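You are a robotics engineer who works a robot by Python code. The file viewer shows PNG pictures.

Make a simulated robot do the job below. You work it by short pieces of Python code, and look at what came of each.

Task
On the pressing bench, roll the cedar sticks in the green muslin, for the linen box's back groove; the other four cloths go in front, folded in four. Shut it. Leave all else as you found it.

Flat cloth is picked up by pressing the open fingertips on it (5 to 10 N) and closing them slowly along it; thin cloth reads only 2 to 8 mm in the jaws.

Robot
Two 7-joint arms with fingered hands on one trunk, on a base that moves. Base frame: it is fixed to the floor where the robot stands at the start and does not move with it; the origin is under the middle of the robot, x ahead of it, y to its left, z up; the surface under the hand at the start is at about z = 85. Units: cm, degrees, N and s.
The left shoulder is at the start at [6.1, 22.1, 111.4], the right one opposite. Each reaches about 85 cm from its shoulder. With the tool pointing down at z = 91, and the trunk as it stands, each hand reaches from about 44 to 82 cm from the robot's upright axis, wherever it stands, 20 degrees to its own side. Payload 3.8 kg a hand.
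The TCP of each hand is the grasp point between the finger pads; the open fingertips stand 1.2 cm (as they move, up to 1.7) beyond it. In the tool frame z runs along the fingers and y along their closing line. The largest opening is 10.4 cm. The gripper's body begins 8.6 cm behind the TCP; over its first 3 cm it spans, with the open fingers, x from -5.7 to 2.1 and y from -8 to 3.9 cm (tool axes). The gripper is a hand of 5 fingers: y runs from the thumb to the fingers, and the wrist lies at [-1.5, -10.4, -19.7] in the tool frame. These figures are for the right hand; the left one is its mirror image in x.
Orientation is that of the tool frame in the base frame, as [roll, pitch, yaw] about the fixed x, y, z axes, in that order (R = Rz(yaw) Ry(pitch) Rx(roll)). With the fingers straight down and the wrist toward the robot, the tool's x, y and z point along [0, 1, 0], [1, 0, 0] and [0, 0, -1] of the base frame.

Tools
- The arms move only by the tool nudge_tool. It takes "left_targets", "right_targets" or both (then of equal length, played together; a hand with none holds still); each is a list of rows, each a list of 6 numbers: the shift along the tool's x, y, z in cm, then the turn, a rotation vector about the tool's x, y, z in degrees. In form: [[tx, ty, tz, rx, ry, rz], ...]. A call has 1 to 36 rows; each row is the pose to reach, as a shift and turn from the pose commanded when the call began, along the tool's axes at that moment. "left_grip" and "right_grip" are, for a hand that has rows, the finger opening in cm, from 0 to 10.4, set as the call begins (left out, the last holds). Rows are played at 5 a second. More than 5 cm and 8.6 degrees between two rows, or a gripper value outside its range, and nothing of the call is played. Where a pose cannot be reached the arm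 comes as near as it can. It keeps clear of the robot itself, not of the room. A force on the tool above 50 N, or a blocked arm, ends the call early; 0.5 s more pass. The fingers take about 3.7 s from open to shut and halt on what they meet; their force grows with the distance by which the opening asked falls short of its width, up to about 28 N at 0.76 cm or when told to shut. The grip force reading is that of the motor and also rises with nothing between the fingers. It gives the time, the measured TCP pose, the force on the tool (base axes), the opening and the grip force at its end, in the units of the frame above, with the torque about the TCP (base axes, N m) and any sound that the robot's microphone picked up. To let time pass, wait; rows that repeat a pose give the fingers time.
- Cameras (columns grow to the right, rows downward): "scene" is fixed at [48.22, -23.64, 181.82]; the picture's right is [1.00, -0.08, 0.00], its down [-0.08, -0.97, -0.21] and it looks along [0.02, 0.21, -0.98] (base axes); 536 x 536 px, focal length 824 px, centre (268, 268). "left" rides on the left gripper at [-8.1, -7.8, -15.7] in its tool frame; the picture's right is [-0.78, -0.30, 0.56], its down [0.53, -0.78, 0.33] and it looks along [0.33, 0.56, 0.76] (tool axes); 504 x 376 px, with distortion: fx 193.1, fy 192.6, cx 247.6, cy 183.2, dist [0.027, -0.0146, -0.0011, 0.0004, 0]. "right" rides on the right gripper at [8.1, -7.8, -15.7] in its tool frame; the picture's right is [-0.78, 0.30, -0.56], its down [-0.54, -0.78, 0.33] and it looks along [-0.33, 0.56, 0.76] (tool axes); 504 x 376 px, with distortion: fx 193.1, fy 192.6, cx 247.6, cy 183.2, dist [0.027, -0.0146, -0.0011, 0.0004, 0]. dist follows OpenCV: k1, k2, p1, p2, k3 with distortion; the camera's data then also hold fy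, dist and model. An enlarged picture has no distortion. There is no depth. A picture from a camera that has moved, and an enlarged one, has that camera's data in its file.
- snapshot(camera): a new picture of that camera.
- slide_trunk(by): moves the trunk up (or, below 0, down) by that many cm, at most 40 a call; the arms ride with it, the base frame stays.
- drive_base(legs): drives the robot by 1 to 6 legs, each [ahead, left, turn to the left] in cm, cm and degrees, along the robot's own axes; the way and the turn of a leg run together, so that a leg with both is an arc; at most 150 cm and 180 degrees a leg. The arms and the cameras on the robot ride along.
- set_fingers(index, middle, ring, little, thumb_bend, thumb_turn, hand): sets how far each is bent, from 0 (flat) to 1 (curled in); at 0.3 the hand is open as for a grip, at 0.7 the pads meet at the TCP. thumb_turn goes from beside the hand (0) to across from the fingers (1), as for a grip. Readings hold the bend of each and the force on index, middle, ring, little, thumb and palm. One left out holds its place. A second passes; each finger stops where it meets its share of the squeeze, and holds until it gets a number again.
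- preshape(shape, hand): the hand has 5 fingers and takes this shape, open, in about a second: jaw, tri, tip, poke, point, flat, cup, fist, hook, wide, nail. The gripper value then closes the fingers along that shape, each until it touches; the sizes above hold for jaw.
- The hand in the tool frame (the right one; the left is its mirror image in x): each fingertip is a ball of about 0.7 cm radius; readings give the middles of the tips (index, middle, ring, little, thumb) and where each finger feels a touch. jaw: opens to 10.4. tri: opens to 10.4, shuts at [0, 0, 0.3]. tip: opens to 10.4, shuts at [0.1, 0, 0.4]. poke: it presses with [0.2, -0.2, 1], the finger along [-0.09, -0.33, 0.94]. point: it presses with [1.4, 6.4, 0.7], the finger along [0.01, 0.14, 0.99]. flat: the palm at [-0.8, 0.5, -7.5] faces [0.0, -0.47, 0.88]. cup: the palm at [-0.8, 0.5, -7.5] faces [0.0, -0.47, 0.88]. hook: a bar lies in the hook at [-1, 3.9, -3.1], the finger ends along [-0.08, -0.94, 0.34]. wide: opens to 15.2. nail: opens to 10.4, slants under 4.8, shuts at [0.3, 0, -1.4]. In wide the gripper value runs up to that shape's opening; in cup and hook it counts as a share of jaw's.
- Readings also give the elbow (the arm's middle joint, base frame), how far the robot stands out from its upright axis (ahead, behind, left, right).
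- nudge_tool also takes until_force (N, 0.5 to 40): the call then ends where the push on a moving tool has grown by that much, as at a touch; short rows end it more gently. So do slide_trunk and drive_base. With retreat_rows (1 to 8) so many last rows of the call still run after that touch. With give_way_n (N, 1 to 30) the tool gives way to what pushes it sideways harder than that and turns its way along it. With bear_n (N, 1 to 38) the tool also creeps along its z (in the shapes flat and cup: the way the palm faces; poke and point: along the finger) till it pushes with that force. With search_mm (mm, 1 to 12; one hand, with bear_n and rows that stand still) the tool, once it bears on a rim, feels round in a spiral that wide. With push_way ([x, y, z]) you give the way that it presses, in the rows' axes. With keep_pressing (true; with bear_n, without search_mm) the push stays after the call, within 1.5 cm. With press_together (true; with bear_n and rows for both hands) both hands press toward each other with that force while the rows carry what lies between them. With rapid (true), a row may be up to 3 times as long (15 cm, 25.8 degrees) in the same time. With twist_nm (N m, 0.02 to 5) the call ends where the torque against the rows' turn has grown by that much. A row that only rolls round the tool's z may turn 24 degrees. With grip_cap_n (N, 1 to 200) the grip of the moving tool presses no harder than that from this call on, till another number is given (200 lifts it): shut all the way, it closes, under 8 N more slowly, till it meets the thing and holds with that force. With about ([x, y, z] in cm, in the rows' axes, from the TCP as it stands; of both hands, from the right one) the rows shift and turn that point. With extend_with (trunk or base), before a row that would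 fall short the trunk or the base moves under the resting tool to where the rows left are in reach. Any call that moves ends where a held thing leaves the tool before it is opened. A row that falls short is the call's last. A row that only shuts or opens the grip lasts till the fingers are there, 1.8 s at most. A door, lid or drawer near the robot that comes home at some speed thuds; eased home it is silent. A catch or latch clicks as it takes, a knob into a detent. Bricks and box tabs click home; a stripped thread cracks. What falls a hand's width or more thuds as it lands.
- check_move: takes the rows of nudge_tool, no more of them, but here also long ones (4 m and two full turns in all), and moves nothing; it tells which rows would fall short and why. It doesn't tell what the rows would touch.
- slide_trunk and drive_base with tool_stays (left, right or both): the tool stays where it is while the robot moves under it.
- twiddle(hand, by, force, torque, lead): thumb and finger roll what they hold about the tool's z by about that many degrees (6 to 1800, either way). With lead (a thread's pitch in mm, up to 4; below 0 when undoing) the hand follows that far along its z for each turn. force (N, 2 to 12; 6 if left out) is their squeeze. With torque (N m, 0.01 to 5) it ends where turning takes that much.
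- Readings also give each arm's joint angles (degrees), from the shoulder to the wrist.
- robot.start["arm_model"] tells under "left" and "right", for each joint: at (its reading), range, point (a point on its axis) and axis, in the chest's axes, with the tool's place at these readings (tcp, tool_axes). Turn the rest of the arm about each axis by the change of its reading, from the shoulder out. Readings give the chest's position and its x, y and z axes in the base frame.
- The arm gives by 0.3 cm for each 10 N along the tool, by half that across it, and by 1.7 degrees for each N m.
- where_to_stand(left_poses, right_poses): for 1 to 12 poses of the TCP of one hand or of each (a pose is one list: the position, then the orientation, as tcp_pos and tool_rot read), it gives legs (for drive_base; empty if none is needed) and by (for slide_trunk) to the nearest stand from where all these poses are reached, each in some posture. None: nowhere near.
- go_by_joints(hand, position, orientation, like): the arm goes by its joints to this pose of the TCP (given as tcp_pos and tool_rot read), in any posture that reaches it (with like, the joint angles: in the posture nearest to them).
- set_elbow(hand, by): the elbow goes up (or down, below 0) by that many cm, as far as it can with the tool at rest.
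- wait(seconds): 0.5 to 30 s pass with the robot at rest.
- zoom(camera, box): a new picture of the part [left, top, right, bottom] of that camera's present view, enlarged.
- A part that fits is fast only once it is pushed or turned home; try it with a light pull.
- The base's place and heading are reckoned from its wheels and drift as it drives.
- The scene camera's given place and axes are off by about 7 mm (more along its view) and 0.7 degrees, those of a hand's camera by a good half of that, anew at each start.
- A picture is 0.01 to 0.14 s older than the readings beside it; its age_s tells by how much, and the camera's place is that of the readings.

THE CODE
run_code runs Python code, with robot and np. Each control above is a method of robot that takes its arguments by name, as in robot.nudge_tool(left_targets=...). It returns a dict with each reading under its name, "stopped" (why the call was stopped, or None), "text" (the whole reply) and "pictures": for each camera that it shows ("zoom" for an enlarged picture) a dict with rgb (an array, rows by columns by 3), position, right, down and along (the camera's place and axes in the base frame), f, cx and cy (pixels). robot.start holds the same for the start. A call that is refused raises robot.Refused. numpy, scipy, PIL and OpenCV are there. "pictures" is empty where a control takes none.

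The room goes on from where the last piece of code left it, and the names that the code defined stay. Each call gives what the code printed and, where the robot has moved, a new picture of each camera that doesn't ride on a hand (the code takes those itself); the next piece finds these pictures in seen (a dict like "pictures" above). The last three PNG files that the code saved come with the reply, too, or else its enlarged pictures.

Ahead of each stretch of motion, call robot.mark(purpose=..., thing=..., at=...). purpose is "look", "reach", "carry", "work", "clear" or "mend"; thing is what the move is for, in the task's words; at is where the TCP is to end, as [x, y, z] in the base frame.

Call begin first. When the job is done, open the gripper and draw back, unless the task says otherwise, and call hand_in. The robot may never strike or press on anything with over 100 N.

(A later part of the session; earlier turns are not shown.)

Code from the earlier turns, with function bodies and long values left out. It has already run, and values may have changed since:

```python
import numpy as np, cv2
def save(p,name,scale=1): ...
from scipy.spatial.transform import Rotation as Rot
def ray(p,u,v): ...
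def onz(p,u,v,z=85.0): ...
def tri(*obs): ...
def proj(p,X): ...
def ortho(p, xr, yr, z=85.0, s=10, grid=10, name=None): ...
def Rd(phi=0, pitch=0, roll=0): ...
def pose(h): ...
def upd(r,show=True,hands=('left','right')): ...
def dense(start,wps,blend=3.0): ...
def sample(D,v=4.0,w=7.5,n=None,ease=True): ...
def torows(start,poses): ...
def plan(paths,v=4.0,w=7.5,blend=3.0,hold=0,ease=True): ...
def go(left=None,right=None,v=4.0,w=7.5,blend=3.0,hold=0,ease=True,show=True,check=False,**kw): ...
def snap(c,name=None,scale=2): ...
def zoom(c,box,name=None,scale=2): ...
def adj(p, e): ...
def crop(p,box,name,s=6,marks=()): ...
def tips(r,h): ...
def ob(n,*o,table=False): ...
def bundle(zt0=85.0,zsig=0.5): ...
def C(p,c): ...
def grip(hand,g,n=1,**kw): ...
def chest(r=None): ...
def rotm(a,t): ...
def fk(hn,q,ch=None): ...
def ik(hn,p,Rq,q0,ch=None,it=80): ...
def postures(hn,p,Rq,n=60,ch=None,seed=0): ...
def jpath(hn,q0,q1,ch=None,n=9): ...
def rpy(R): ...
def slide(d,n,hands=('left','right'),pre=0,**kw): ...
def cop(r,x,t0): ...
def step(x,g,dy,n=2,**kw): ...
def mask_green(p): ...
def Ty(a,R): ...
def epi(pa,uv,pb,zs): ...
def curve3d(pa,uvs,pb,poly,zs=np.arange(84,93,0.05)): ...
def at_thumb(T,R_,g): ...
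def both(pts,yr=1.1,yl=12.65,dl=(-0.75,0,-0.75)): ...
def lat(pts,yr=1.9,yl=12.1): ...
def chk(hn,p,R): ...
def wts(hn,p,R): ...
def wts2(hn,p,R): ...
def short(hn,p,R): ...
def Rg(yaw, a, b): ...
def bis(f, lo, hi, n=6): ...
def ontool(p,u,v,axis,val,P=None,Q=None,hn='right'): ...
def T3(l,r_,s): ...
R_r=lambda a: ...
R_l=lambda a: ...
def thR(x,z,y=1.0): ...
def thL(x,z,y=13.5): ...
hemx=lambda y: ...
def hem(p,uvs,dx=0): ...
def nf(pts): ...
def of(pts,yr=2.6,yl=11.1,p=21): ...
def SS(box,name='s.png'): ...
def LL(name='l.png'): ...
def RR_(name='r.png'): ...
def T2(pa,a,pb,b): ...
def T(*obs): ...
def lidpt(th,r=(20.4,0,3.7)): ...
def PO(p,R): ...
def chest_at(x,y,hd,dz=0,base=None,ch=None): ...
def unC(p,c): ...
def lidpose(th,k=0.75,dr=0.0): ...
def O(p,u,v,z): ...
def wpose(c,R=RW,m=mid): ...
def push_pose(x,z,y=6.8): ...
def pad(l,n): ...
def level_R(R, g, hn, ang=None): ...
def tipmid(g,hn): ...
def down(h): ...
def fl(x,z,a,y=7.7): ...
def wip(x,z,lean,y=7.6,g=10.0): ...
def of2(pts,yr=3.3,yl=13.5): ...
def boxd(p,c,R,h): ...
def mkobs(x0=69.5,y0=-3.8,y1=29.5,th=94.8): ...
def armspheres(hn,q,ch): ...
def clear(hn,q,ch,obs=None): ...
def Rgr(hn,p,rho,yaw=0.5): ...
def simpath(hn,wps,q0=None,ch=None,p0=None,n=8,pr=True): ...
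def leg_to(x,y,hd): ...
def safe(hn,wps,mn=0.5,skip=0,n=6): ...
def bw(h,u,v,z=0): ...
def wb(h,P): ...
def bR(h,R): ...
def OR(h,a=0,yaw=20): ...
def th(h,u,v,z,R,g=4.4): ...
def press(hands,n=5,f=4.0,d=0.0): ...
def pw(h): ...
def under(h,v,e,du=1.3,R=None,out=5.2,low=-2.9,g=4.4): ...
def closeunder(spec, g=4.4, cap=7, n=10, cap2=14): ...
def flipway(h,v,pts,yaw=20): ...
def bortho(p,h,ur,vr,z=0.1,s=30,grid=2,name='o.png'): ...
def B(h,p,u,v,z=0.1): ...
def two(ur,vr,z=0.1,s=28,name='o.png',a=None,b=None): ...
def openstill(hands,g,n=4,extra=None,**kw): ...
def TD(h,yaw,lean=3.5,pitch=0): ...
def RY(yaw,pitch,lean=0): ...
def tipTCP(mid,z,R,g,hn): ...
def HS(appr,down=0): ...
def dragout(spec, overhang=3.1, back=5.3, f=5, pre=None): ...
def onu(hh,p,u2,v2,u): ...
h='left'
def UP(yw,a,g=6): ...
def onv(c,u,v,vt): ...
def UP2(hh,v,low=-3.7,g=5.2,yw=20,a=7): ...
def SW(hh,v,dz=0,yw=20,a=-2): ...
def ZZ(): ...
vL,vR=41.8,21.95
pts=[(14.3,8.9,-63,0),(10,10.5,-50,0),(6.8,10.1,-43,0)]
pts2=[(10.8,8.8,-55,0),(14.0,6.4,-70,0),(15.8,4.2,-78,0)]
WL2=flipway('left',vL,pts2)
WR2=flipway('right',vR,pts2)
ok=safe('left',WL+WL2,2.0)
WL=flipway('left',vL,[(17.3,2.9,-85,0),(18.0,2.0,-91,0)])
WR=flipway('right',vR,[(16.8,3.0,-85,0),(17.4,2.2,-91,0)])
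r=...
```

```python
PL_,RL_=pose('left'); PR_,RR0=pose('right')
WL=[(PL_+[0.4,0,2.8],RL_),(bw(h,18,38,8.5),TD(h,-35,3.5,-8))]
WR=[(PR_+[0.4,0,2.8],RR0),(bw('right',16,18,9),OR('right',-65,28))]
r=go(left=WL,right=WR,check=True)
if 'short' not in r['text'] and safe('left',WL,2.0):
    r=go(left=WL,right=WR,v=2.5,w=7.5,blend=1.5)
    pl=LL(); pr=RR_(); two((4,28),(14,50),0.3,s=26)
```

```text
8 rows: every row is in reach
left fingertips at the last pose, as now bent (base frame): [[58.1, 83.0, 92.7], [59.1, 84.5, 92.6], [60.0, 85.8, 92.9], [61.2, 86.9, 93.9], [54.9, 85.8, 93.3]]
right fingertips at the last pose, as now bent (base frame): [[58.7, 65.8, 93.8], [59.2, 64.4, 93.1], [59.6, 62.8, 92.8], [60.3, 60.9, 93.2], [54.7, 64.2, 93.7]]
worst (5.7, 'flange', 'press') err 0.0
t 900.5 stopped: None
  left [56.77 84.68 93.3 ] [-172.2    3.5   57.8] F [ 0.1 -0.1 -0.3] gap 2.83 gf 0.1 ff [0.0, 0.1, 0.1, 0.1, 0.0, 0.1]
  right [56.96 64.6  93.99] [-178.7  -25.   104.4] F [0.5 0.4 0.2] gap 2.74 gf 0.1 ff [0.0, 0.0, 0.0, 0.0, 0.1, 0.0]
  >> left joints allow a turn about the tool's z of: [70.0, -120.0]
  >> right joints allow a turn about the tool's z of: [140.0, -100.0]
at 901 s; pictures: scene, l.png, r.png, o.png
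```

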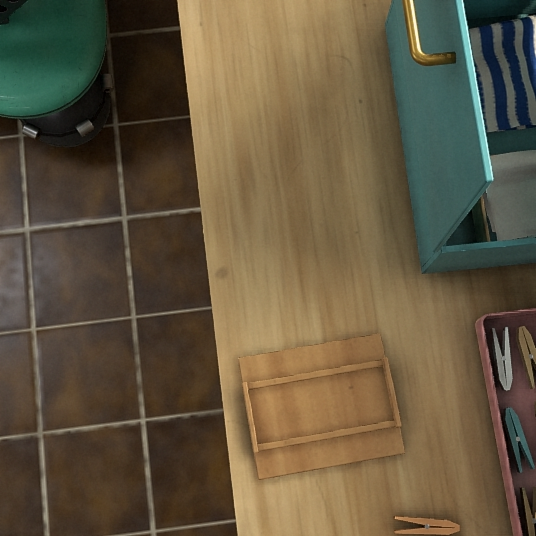

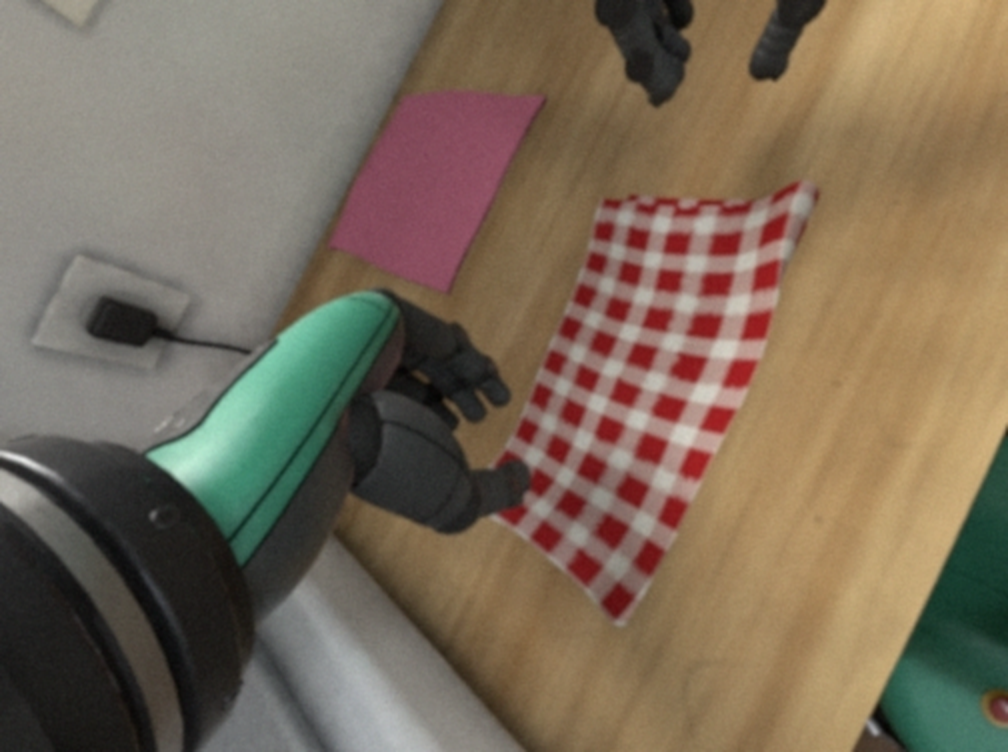

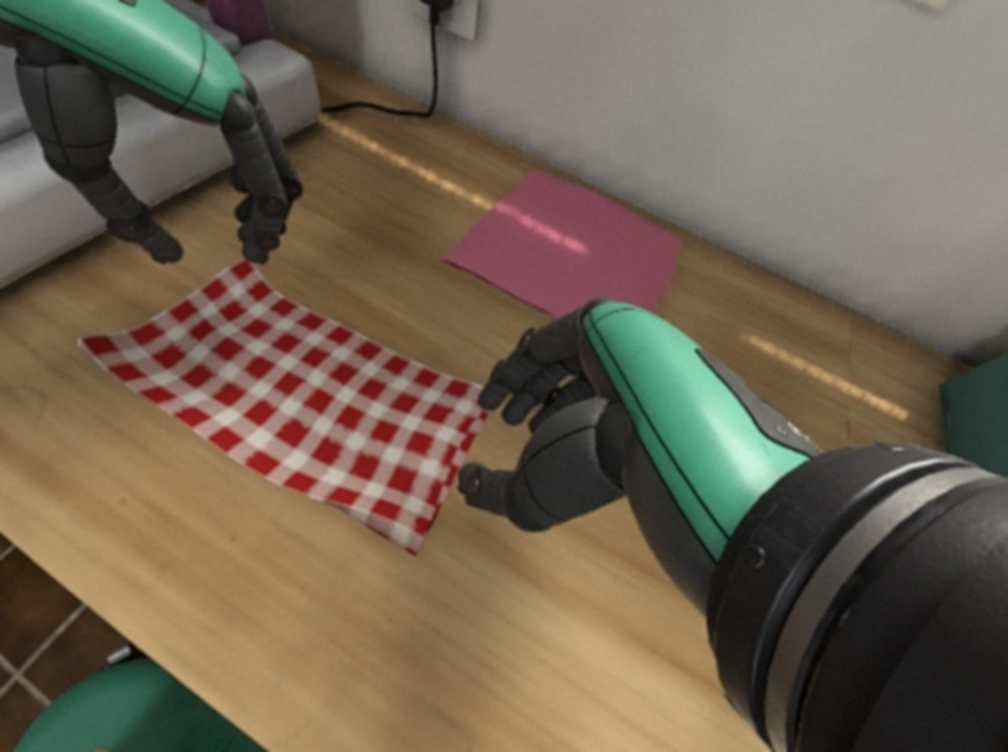

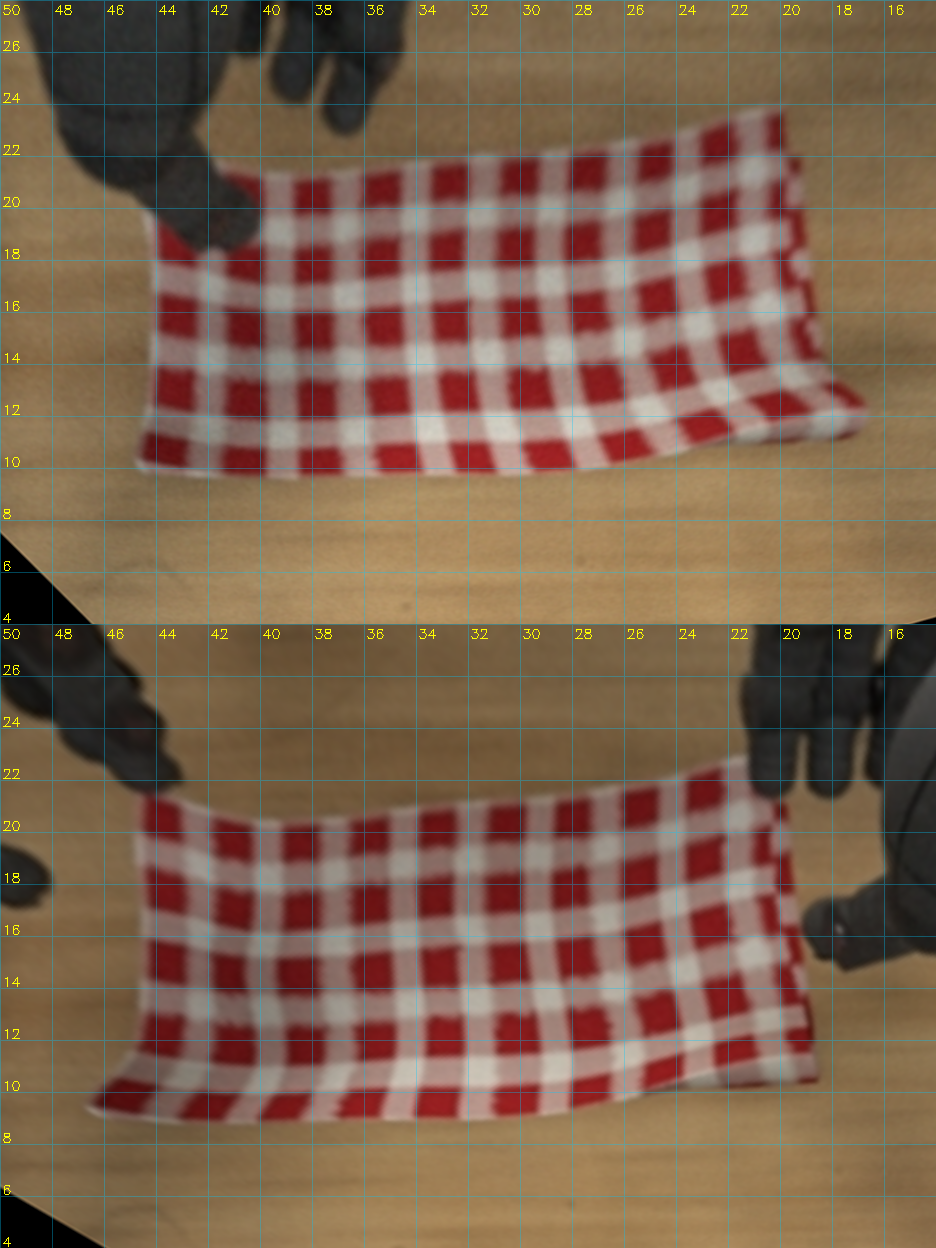

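```python
cu,cv=15.8,31.8
R1=TD(h,-87,3.5,0.6)
WL=[(bw(h,cu,cv+0.5,5),R1),(bw(h,cu,cv,1.55),R1)]
WR=[(bw('right',8,7,13),bR('right',Rd(55,25)))]
r=go(left=WL,right=WR,check=True)
if 'short' not in r['text'] and safe('left',WL,2.0):
    robot.mark(purpose='reach',thing='gingham cloth (to turn it)',at=list(map(float,WL[-1][0])))
    r=go(left=WL,right=WR,v=2.6,w=6.5,blend=2.5,left_grip=10.2,right_grip=4.4)
    r=press(('left',),4,7.0)
    print(wb('left',tips(r,'left')),r['left_wrist_torque'],r['left_contact_force'])
    def cop(r):
        P,Q=pose(h); F=np.array(r['left_contact_force']); M=np.array(r['left_wrist_torque']); return Q.inv().apply(np.array([-M[1],M[0],0])/F[2]*100).round(1)
    print('cop',cop(r))
```

```text
9 rows: every row is in reach
left fingertips at the last pose, as now bent (base frame): [[54.4, 76.2, 86.0], [56.1, 76.4, 85.9], [57.7, 76.4, 86.2], [59.3, 76.4, 87.3], [54.6, 80.6, 86.1]]
right fingertips at the last pose, as now bent (base frame): [[50.0, 55.3, 98.4], [51.4, 54.5, 98.4], [52.7, 53.5, 98.8], [53.8, 52.3, 99.9], [48.3, 51.7, 96.7]]
worst (8.1, 'fore', 'press') err 0.0
t 903.1 stopped: None
  left [54.87 78.33 86.29] [179.6   3.6   5.4] F [ 0.1 -0.4  0.5] gap 9.77 gf 0.1 ff [0.0, 0.0, 0.1, 0.0, 0.1, 0.0]
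  right [49.31 53.21 97.86] [154.7   0.  147.3] F [0.4 0.3 0.2] gap 4.17 gf 0.0 ff [0.0, 0.0, 0.0, 0.0, 0.0, 0.1]
  >> left joints allow a turn about the tool's z of: [30.0, -180.0]
  >> right joints allow a turn about the tool's z of: [120.0, -150.0]
t 904.1 stopped: None
  left [54.84 78.35 85.96] [179.    3.3   5.3] F [-0.1  1.   6.2] gap 9.74 gf 0.1 ff [0.0, 0.1, 0.0, 0.0, 0.0, 0.0]
  >> left joints allow a turn about the tool's z of: [30.0, -180.0]
[[15.48 26.1   0.94]
 [17.18 25.99  0.78]
 [18.78 26.08  1.13]
 [20.59 26.31  2.98]
 [15.48 37.65  0.9 ]] [-0.23, -0.01, -0.03] [-0.1, 1.0, 6.2]
cop [-0.2  3.7  0.1]
at 904 s; pictures: scene
```

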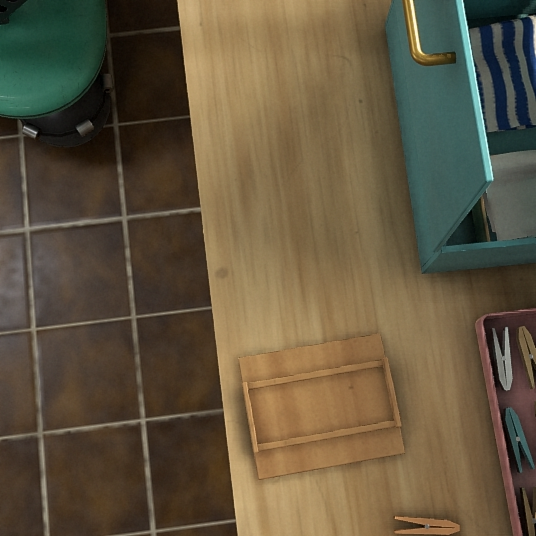

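```python
P,Q=pose(h); b0=wb(h,P); n=14
Q1=Q*Rot.from_euler('x',-0.45,degrees=True)
rows=[(P,Q1)]+[(bw(h,b0[0]+(11.6-b0[0])*max(0,(i/n-0.15)/0.85),b0[1]+(32.0-b0[1])*i/n,b0[2]),Rot.from_euler('z',86.5*i/n,degrees=True)*Q1) for i in range(1,n+1)]
print(safe(h,rows[1::3],2))
robot.mark(purpose='work',thing='gingham cloth (turn a quarter turn)',at=list(map(float,rows[-1][0])))
r=upd(robot.nudge_tool(left_targets=torows((P,Q),rows),bear_n=7.5,push_way=down(h)),True,('left',))
print(wb('left',tips(r,'left')),cop(r))
pr=RR_(); pl=LL(); two((-6,28),(18,46),0.3,s=20)
```

```text
worst (7.3, 'fore', 'press') err 0.01
True
t 907.6 stopped: None
  left [50.63 78.43 85.96] [178.9   2.6  91.2] F [0.9 0.6 8. ] gap 9.52 gf 0.0 ff [0.1, 0.0, 0.0, 0.0, 0.0, 0.0]
  >> left joints allow a turn about the tool's z of: [170.0, -140.0]
[[17.24 31.27  0.94]
 [17.47 32.95  0.8 ]
 [17.5  34.55  1.17]
 [17.4  36.36  3.04]
 [ 5.71 32.    1.  ]] [ 0.6 -2.6 -0.1]
at 908 s; pictures: scene, r.png, l.png, o.png
```

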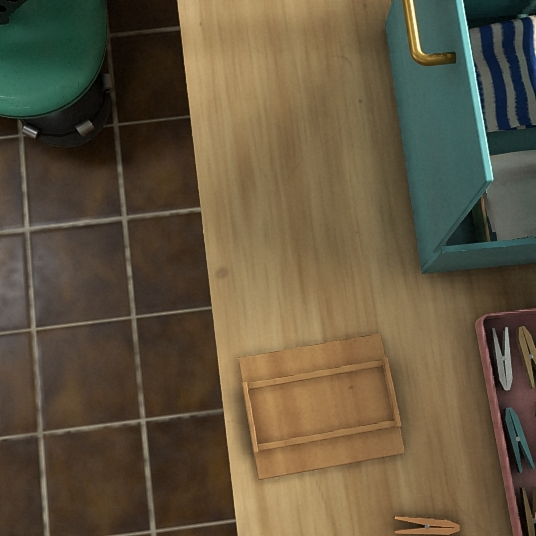

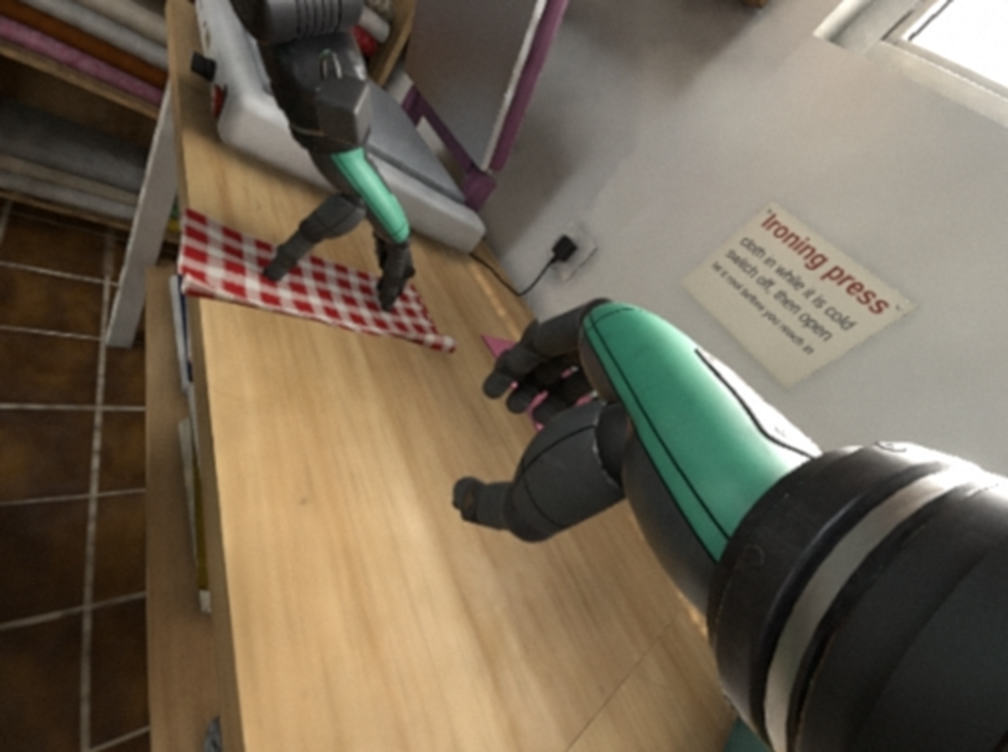

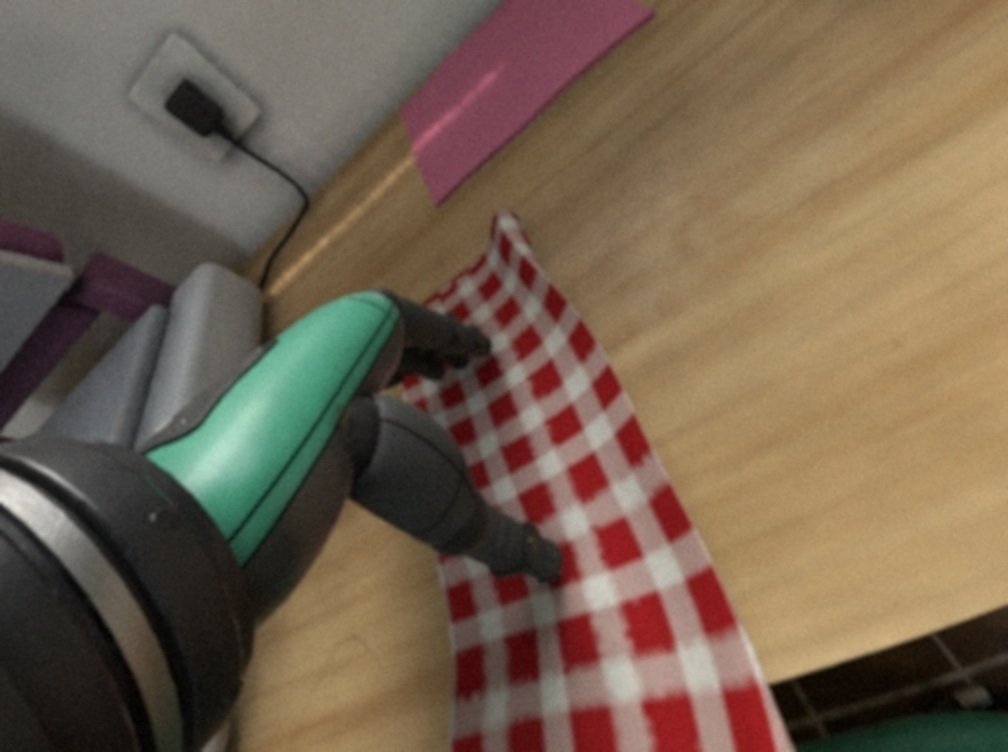

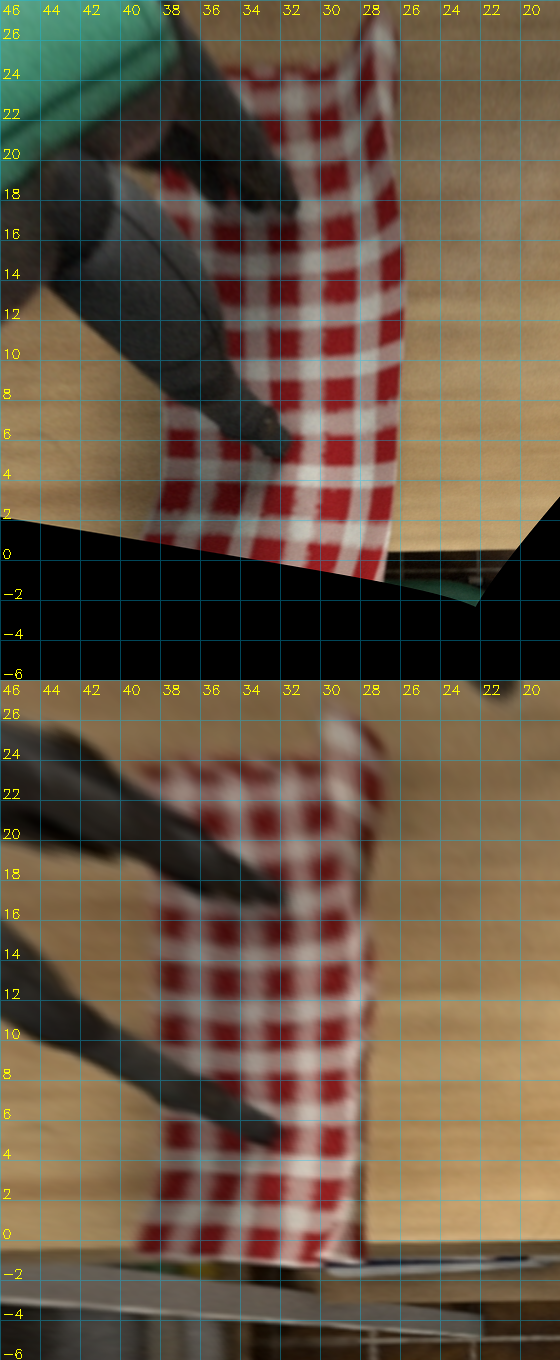

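```python
r=slide(bw(h,-1.5,0)-bw(h,0,0),3,(h,),bear_n=7,push_way=down(h))
zr=C(zoom('right',[55,80,175,170],'r.png'),'right'); zl=C(zoom('left',[210,230,430,376],'l.png'),'left')
```

```text
t 909.1 stopped: None
  left [49.23 78.33 86.01] [179.    2.8  91.7] F [ 2.3 -0.2  7.7] gap 9.32 gf 0.1 ff [0.0, 0.0, 0.0, 0.0, 0.0, 0.1]
  >> left joints allow a turn about the tool's z of: [210.0, -120.0]
   torque left [-0.02, 0.3, 0.03] None
at 910 s; pictures: scene, r.png, l.png
```

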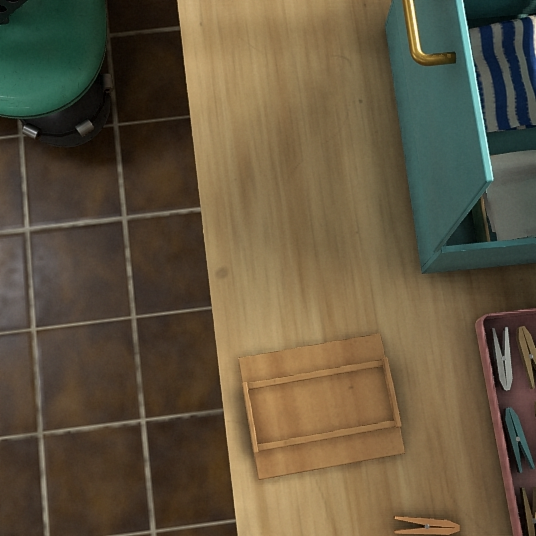

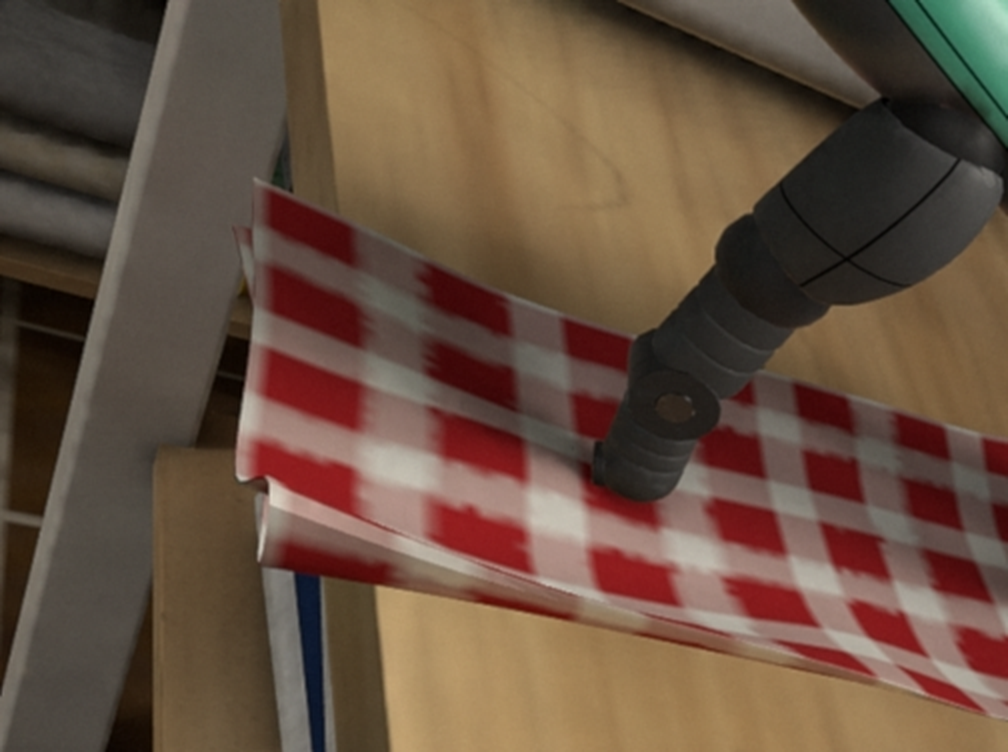

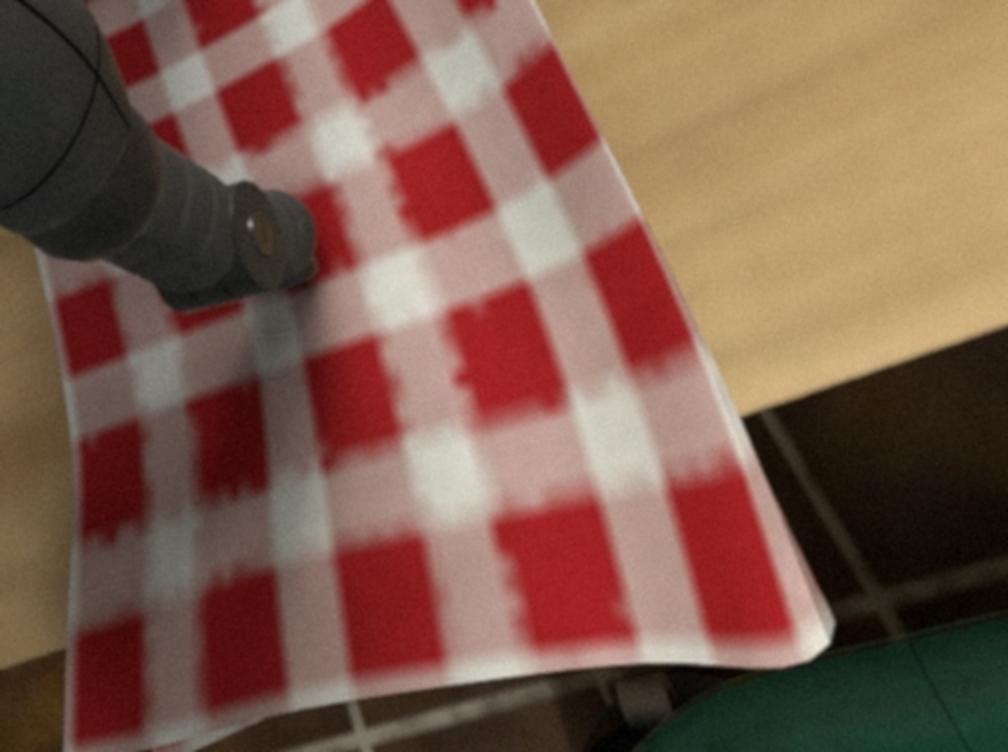

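```python
r=slide(bw(h,-0.65,0)-bw(h,0,0),2,(h,),bear_n=7,push_way=down(h))
P,Q=pose(h); v=32.6; g=5.2; yw=8
W=[(P+[0,0,2.6],Q),th(h,-0.5,v,5.5,OR(h,-32,0),g),th(h,-4.8,v,2.0,OR(h,-6,4),g),th(h,-4.3,v,-3.3,OR(h,5,yw),g)]
W2=[th(h,-1.0,v,-3.25,OR(h,6,yw),g),th(h,-0.95,v,-2.0,OR(h,6,yw),g),th(h,-1.2,v,-0.5,OR(h,4,2),g)]
r=go(left=W+W2,v=1.5,blend=0.6,check=True)
if 'short' not in r['text'] and safe(h,W+W2,2):
    robot.mark(purpose='reach',thing='gingham cloth, near end',at=list(map(float,W2[-1][0])))
    r=go(left=W,v=3.0,w=7.5,blend=1.6,left_grip=g)
    zr=C(zoom('right',[55,80,175,170],'r.png'),'right'); zl=C(zoom('left',[170,160,370,310],'l.png'),'left')
```

```text
t 913.1 stopped: None
  left [48.56 78.32 86.  ] [179.    2.7  91.6] F [ 2.5 -0.4  7.7] gap 9.13 gf 0.1 ff [0.0, 0.0, 0.0, 0.0, 0.0, 0.0]
  >> left joints allow a turn about the tool's z of: [220.0, -50.0]
   torque left [0.04, 0.32, 0.04] None
20 rows: every row is in reach
left fingertips at the last pose, as now bent (base frame): [[41.5, 78.0, 92.0], [41.6, 79.7, 92.2], [41.3, 81.3, 92.5], [39.5, 82.8, 93.1], [36.8, 78.4, 82.2]]
worst (8.7, 'flange', 'bench') err 0.01
t 916.1 stopped: None
  left [35.64 78.29 84.26] [113.9  -0.7  84.5] F [ 0.3 -0.2  0.2] gap 5.15 gf 0.0 ff [0.0, 0.0, 0.1, 0.0, 0.0, 0.1]
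  >> left joints allow a turn about the tool's z of: [270.0, -110.0]
at 916 s; pictures: scene, r.png, l.png
```

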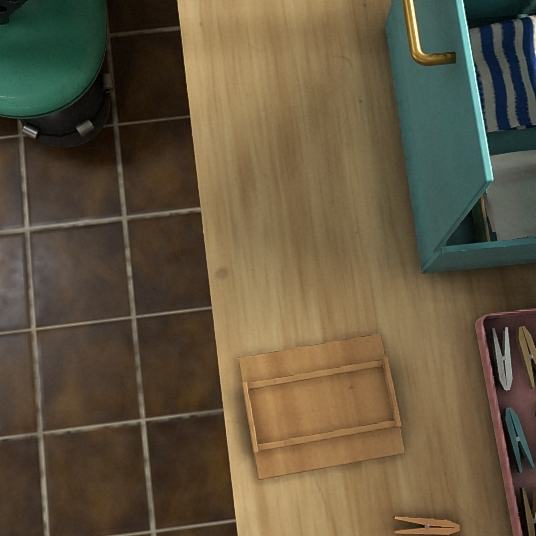

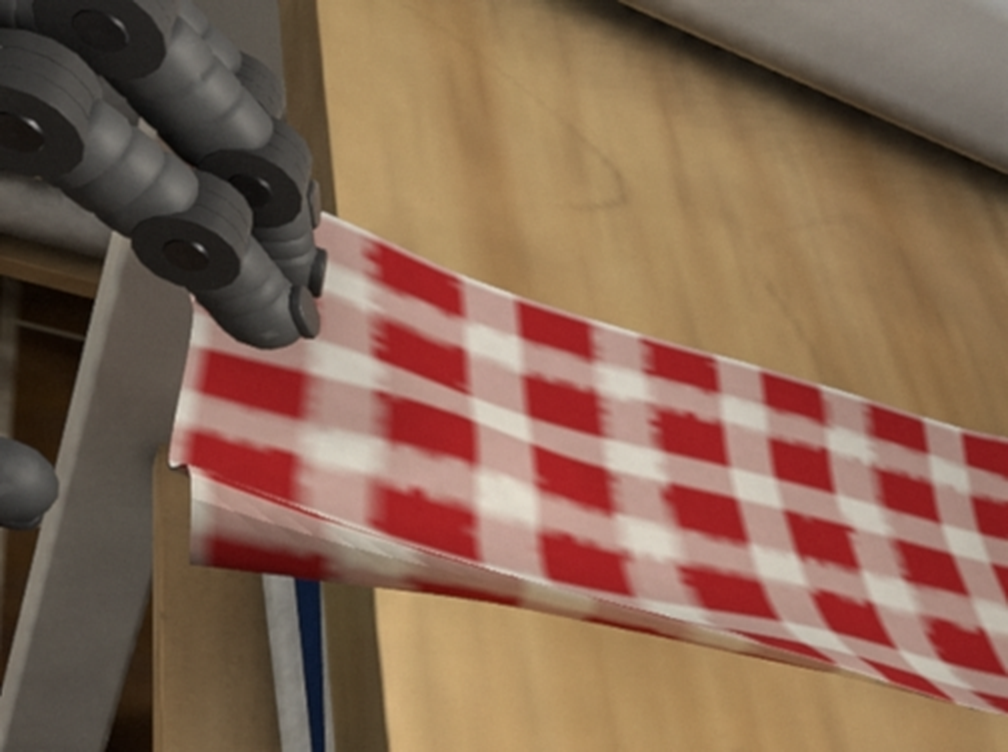

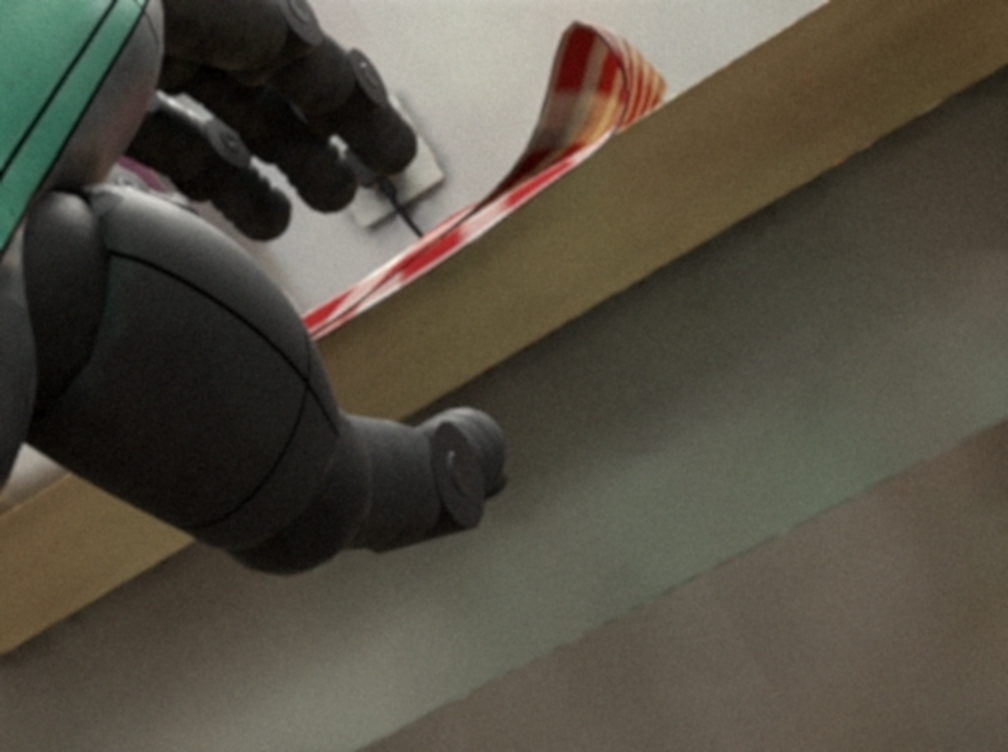

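```python
W2=[th(h,-1.5,v,-2.0,OR(h,4,4),g),th(h,-1.05,v,-0.7,OR(h,2,0),g)]
r=go(left=W2,v=1.4,w=5,blend=0.6,until_force=4)
print(wb(h,tips(r,h)[4]))
r=closeunder({h:(bw(h,-1.05,v,0.2),OR(h,1,0))},g=5.2,n=10,cap=8)
print(wb(h,tips(r,h)))
zr=C(zoom('right',[55,80,175,170],'r.png'),'right'); zl=C(zoom('left',[170,160,370,310],'l.png'),'left')
```

```text
t 918.5 stopped: None
  left [39.27 78.48 87.27] [116.9   0.   92. ] F [ 0.2 -0.2  0. ] gap 5.18 gf 0.0 ff [0.1, 0.0, 0.0, 0.0, 0.0, 0.0]
  >> left joints allow a turn about the tool's z of: [290.0, -120.0]
[-1.11 32.47 -0.69]
t 921.0 stopped: None
  left [38.05 78.62 85.86] [117.9  -0.1  92. ] F [0.4 0.1 0.9] gap 0.0 gf 8.2 ff [0.1, 0.1, 0.0, 0.1, 0.0, 0.0]
  >> left joints allow a turn about the tool's z of: [290.0, -120.0]
[[-0.31 32.01  1.2 ]
 [-0.39 33.85  1.06]
 [-0.95 35.4   1.07]
 [-1.92 36.9   1.82]
 [-1.08 32.66 -0.11]]
at 921 s; pictures: scene, r.png, l.png
```

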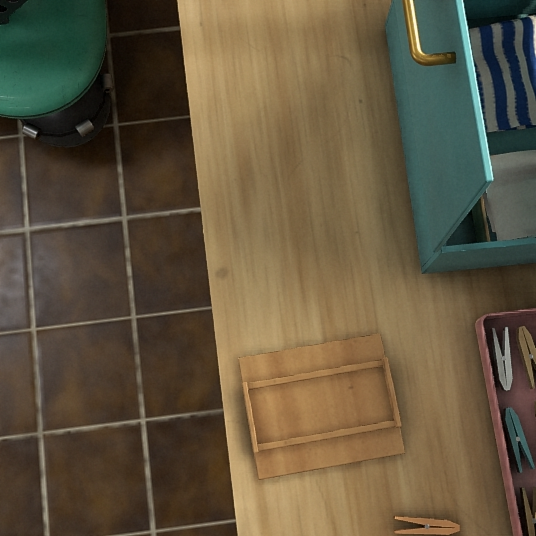

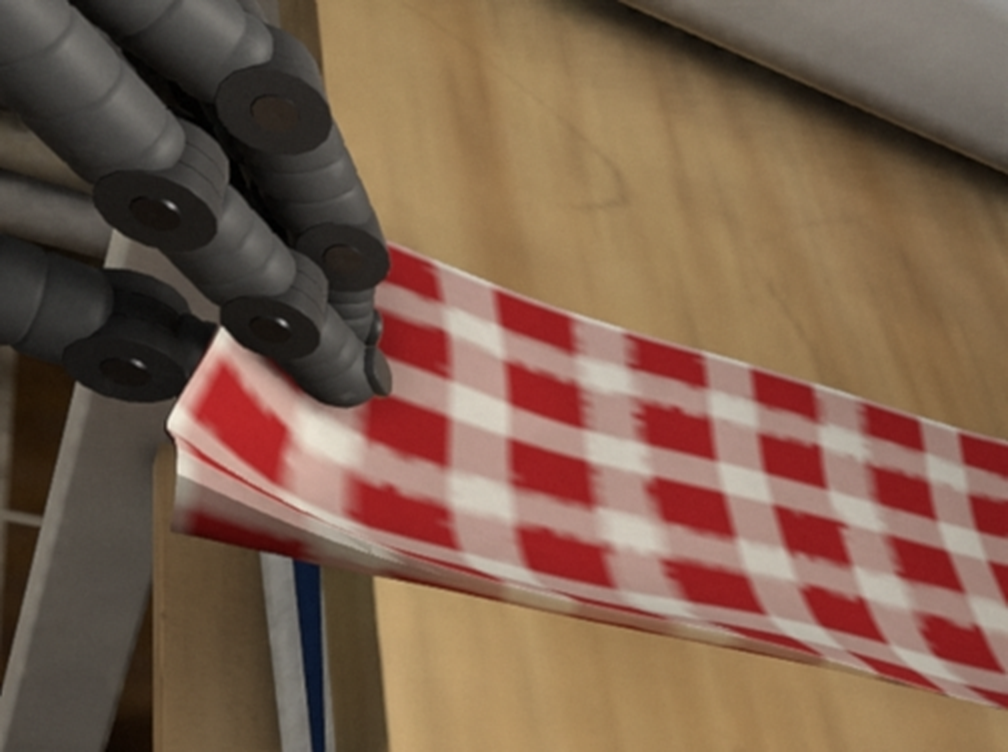

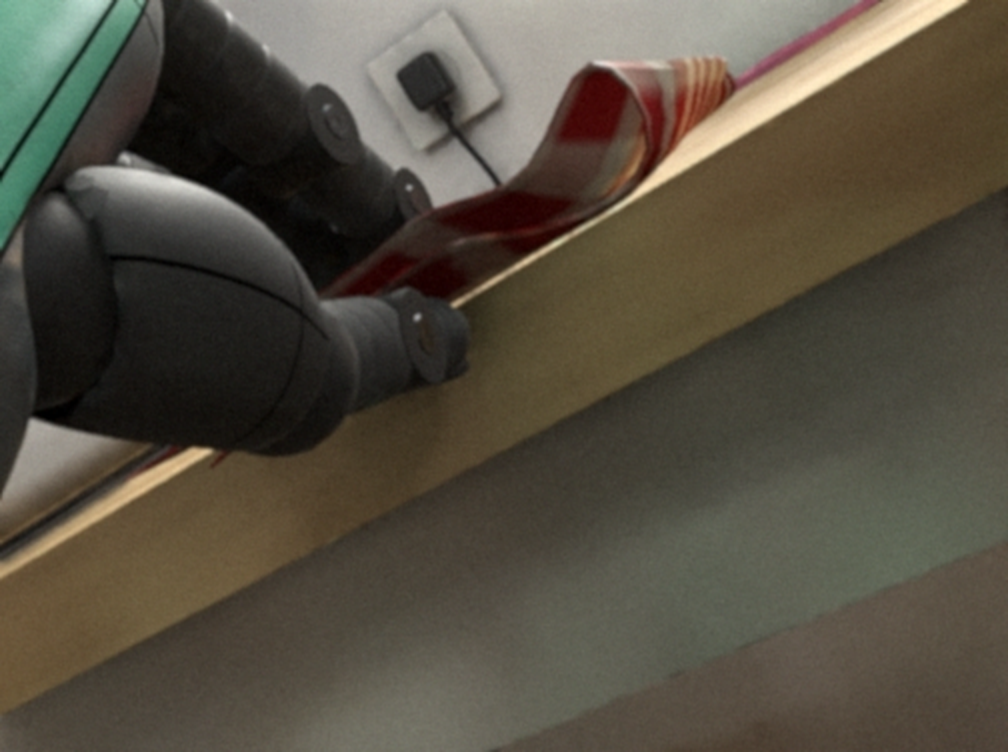

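```python
pts=[(0.2,4.6,-12,0),(4.3,8.4,-30,0),(9.5,9.7,-48,0),(13.8,8.3,-62,0),(16.6,5.4,-75,0)]
WL=flipway(h,32.6,pts,0); r=go(left=WL,check=True)
if 'short' not in r['text'] and safe(h,WL,2):
    robot.mark(purpose='work',thing='gingham cloth (second fold)',at=list(map(float,bw(h,19.6,32.6,2.3))))
    r=go(left=WL,v=2.2,w=6.5,blend=3,grip_cap_n=11,left_grip=0)
    print(wb(h,tips(r,h)))
    zr=C(zoom('right',[130,90,290,210],'r.png'),'right'); pl=LL(); pr=C(robot.snapshot(camera='right')['pictures']['right'],'right'); two((4,28),(20,44),0.3,s=26)
```

```text
12 rows: every row is in reach
left fingertips at the last pose, as now bent (base frame): [[55.9, 78.6, 89.7], [55.7, 80.5, 89.6], [55.5, 82.0, 90.2], [55.8, 83.5, 91.3], [54.4, 79.2, 90.1]]
worst (9.6, 'fore2', 'press') err 0.0
t 924.3 stopped: None
  left [55.64 79.33 90.2 ] [-165.8    0.3   92.2] F [0.4 0.2 0.7] gap 0.0 gf 11.1 ff [0.0, 0.1, 0.0, 0.1, 0.0, 0.0]
  >> left joints allow a turn about the tool's z of: [100.0, -70.0]
[[16.9  32.26  4.85]
 [16.78 33.77  4.88]
 [16.66 35.43  5.4 ]
 [17.08 36.86  6.48]
 [15.6  32.8   5.29]]
at 925 s; pictures: scene, r.png, l.png, o.png
```

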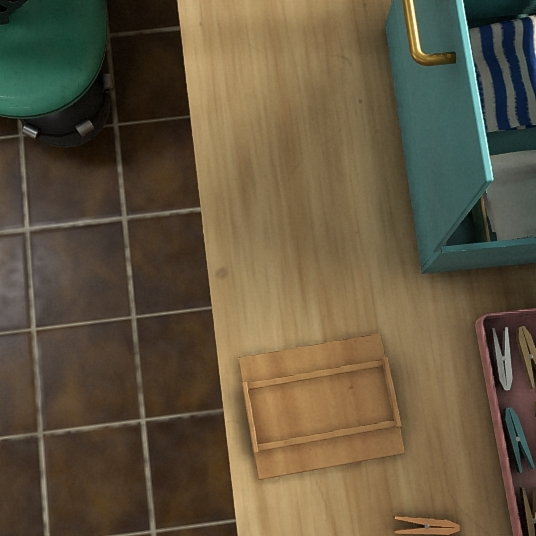

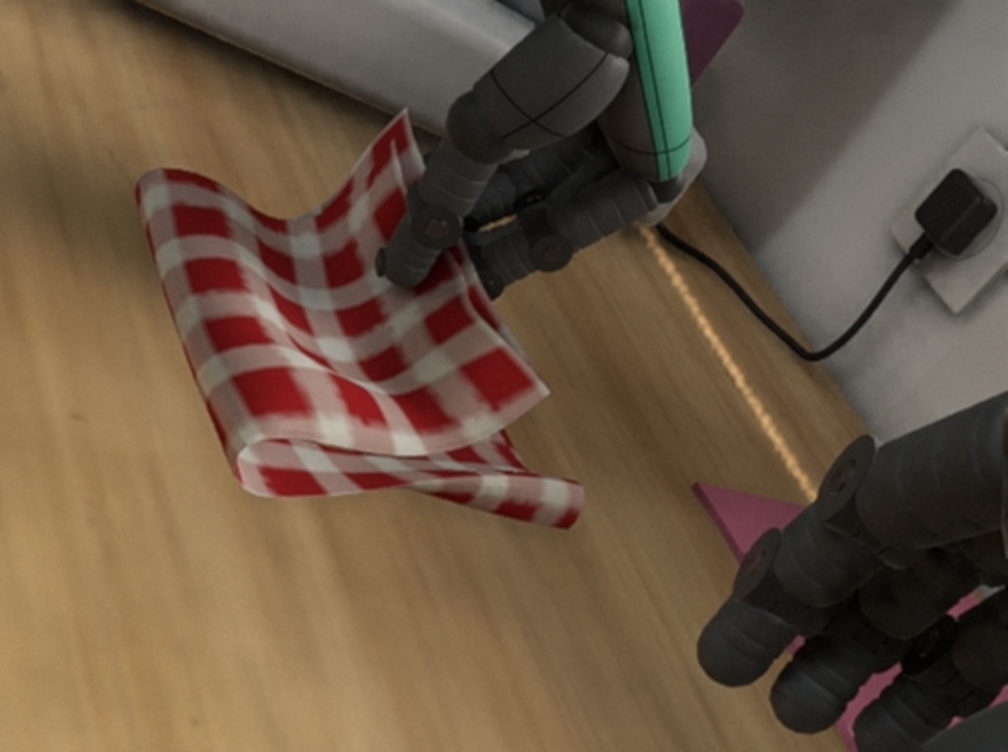

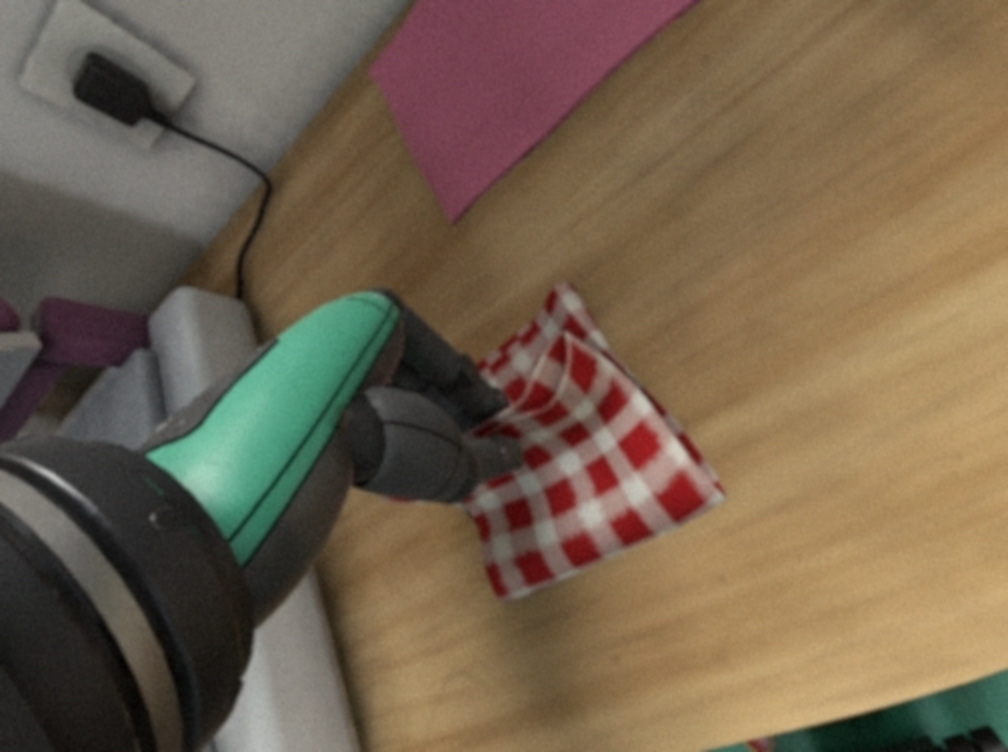

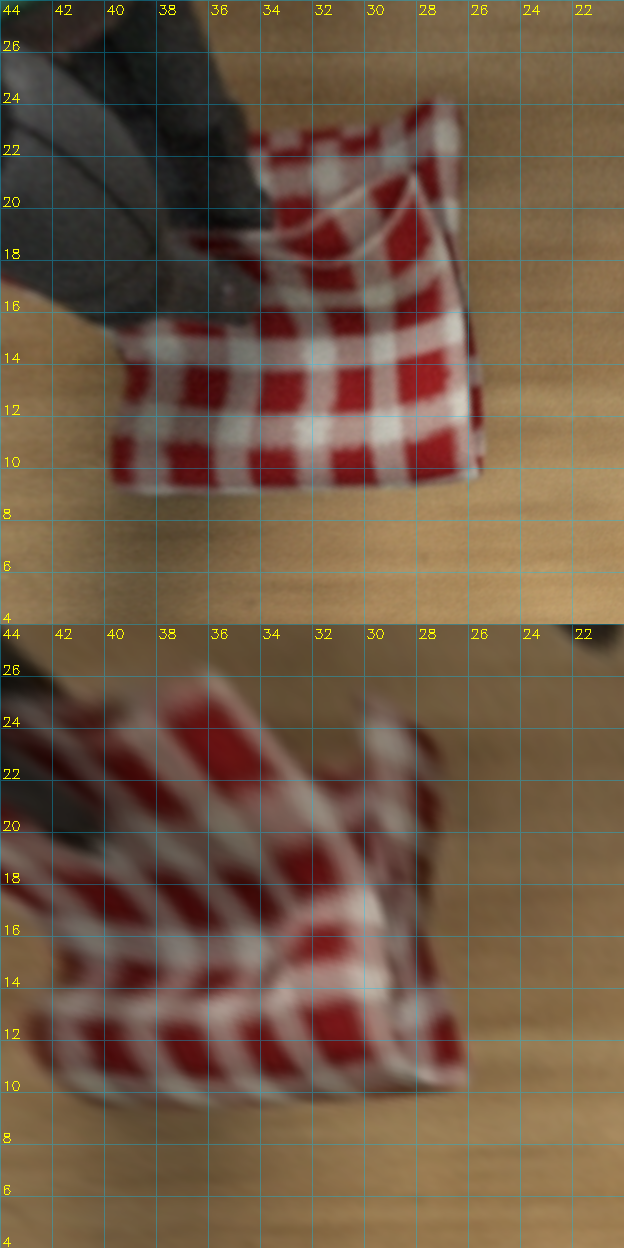

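```python
WL=flipway(h,32.4,[(18.6,3.7,-83,0),(19.9,2.4,-90,0)],0)
r=go(left=WL,check=True)
if 'short' not in r['text'] and safe(h,WL,1):
    r=go(left=WL,v=1.3,w=5,blend=1)
    robot.mark(purpose='clear',thing='gingham cloth',at=list(map(float,bw(h,22,32.4,4))))
    r=openstill((h,),2.8,4,extra=[0.3,0,2.0])
    P,Q=pose(h)
    W=[(P+[0.6,0,2.6],OR(h,-84,0)),(bw(h,17.0,32.2,6.2),TD(h,0,3.5,0.6))]
    r=go(left=W,v=2.0,w=6,blend=1.2)
    zr=C(zoom('right',[130,90,290,210],'r.png'),'right'); pl=LL(); pr=C(robot.snapshot(camera='right')['pictures']['right'],'right'); two((4,28),(20,44),0.6,s=26)
```

```text
4 rows: every row is in reach
left fingertips at the last pose, as now bent (base frame): [[59.0, 78.6, 86.6], [58.8, 80.2, 86.6], [58.7, 81.8, 87.2], [59.3, 83.4, 88.2], [57.8, 79.2, 87.3]]
worst (9.5, 'fore2', 'press') err 0.03
t 925.9 stopped: None
  left [58.82 79.07 87.18] [-150.8   -0.3   92.4] F [-0.3  0.3  0.6] gap 0.0 gf 10.9 ff [0.0, 0.0, 0.0, 0.0, 0.0, 0.1]
  >> left joints allow a turn about the tool's z of: [40.0, -20.0]
t 927.1 stopped: None
  left [60.37 79.18 88.49] [-151.    -0.3   92.5] F [-0.1  0.   0.2] gap 2.97 gf 0.0 ff [0.0, 0.0, 0.0, 0.0, 0.1, 0.0]
  >> left joints allow a turn about the tool's z of: [30.0, -10.0]
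t 929.0 stopped: None
  left [55.96 78.84 90.97] [179.4   3.8  92.1] F [ 0.3  0.3 -0.1] gap 2.97 gf 0.1 ff [0.0, 0.1, 0.0, 0.0, 0.0, 0.0]
  >> left joints allow a turn about the tool's z of: [120.0, -100.0]
at 929 s; pictures: scene, r.png, l.png, o.png
```

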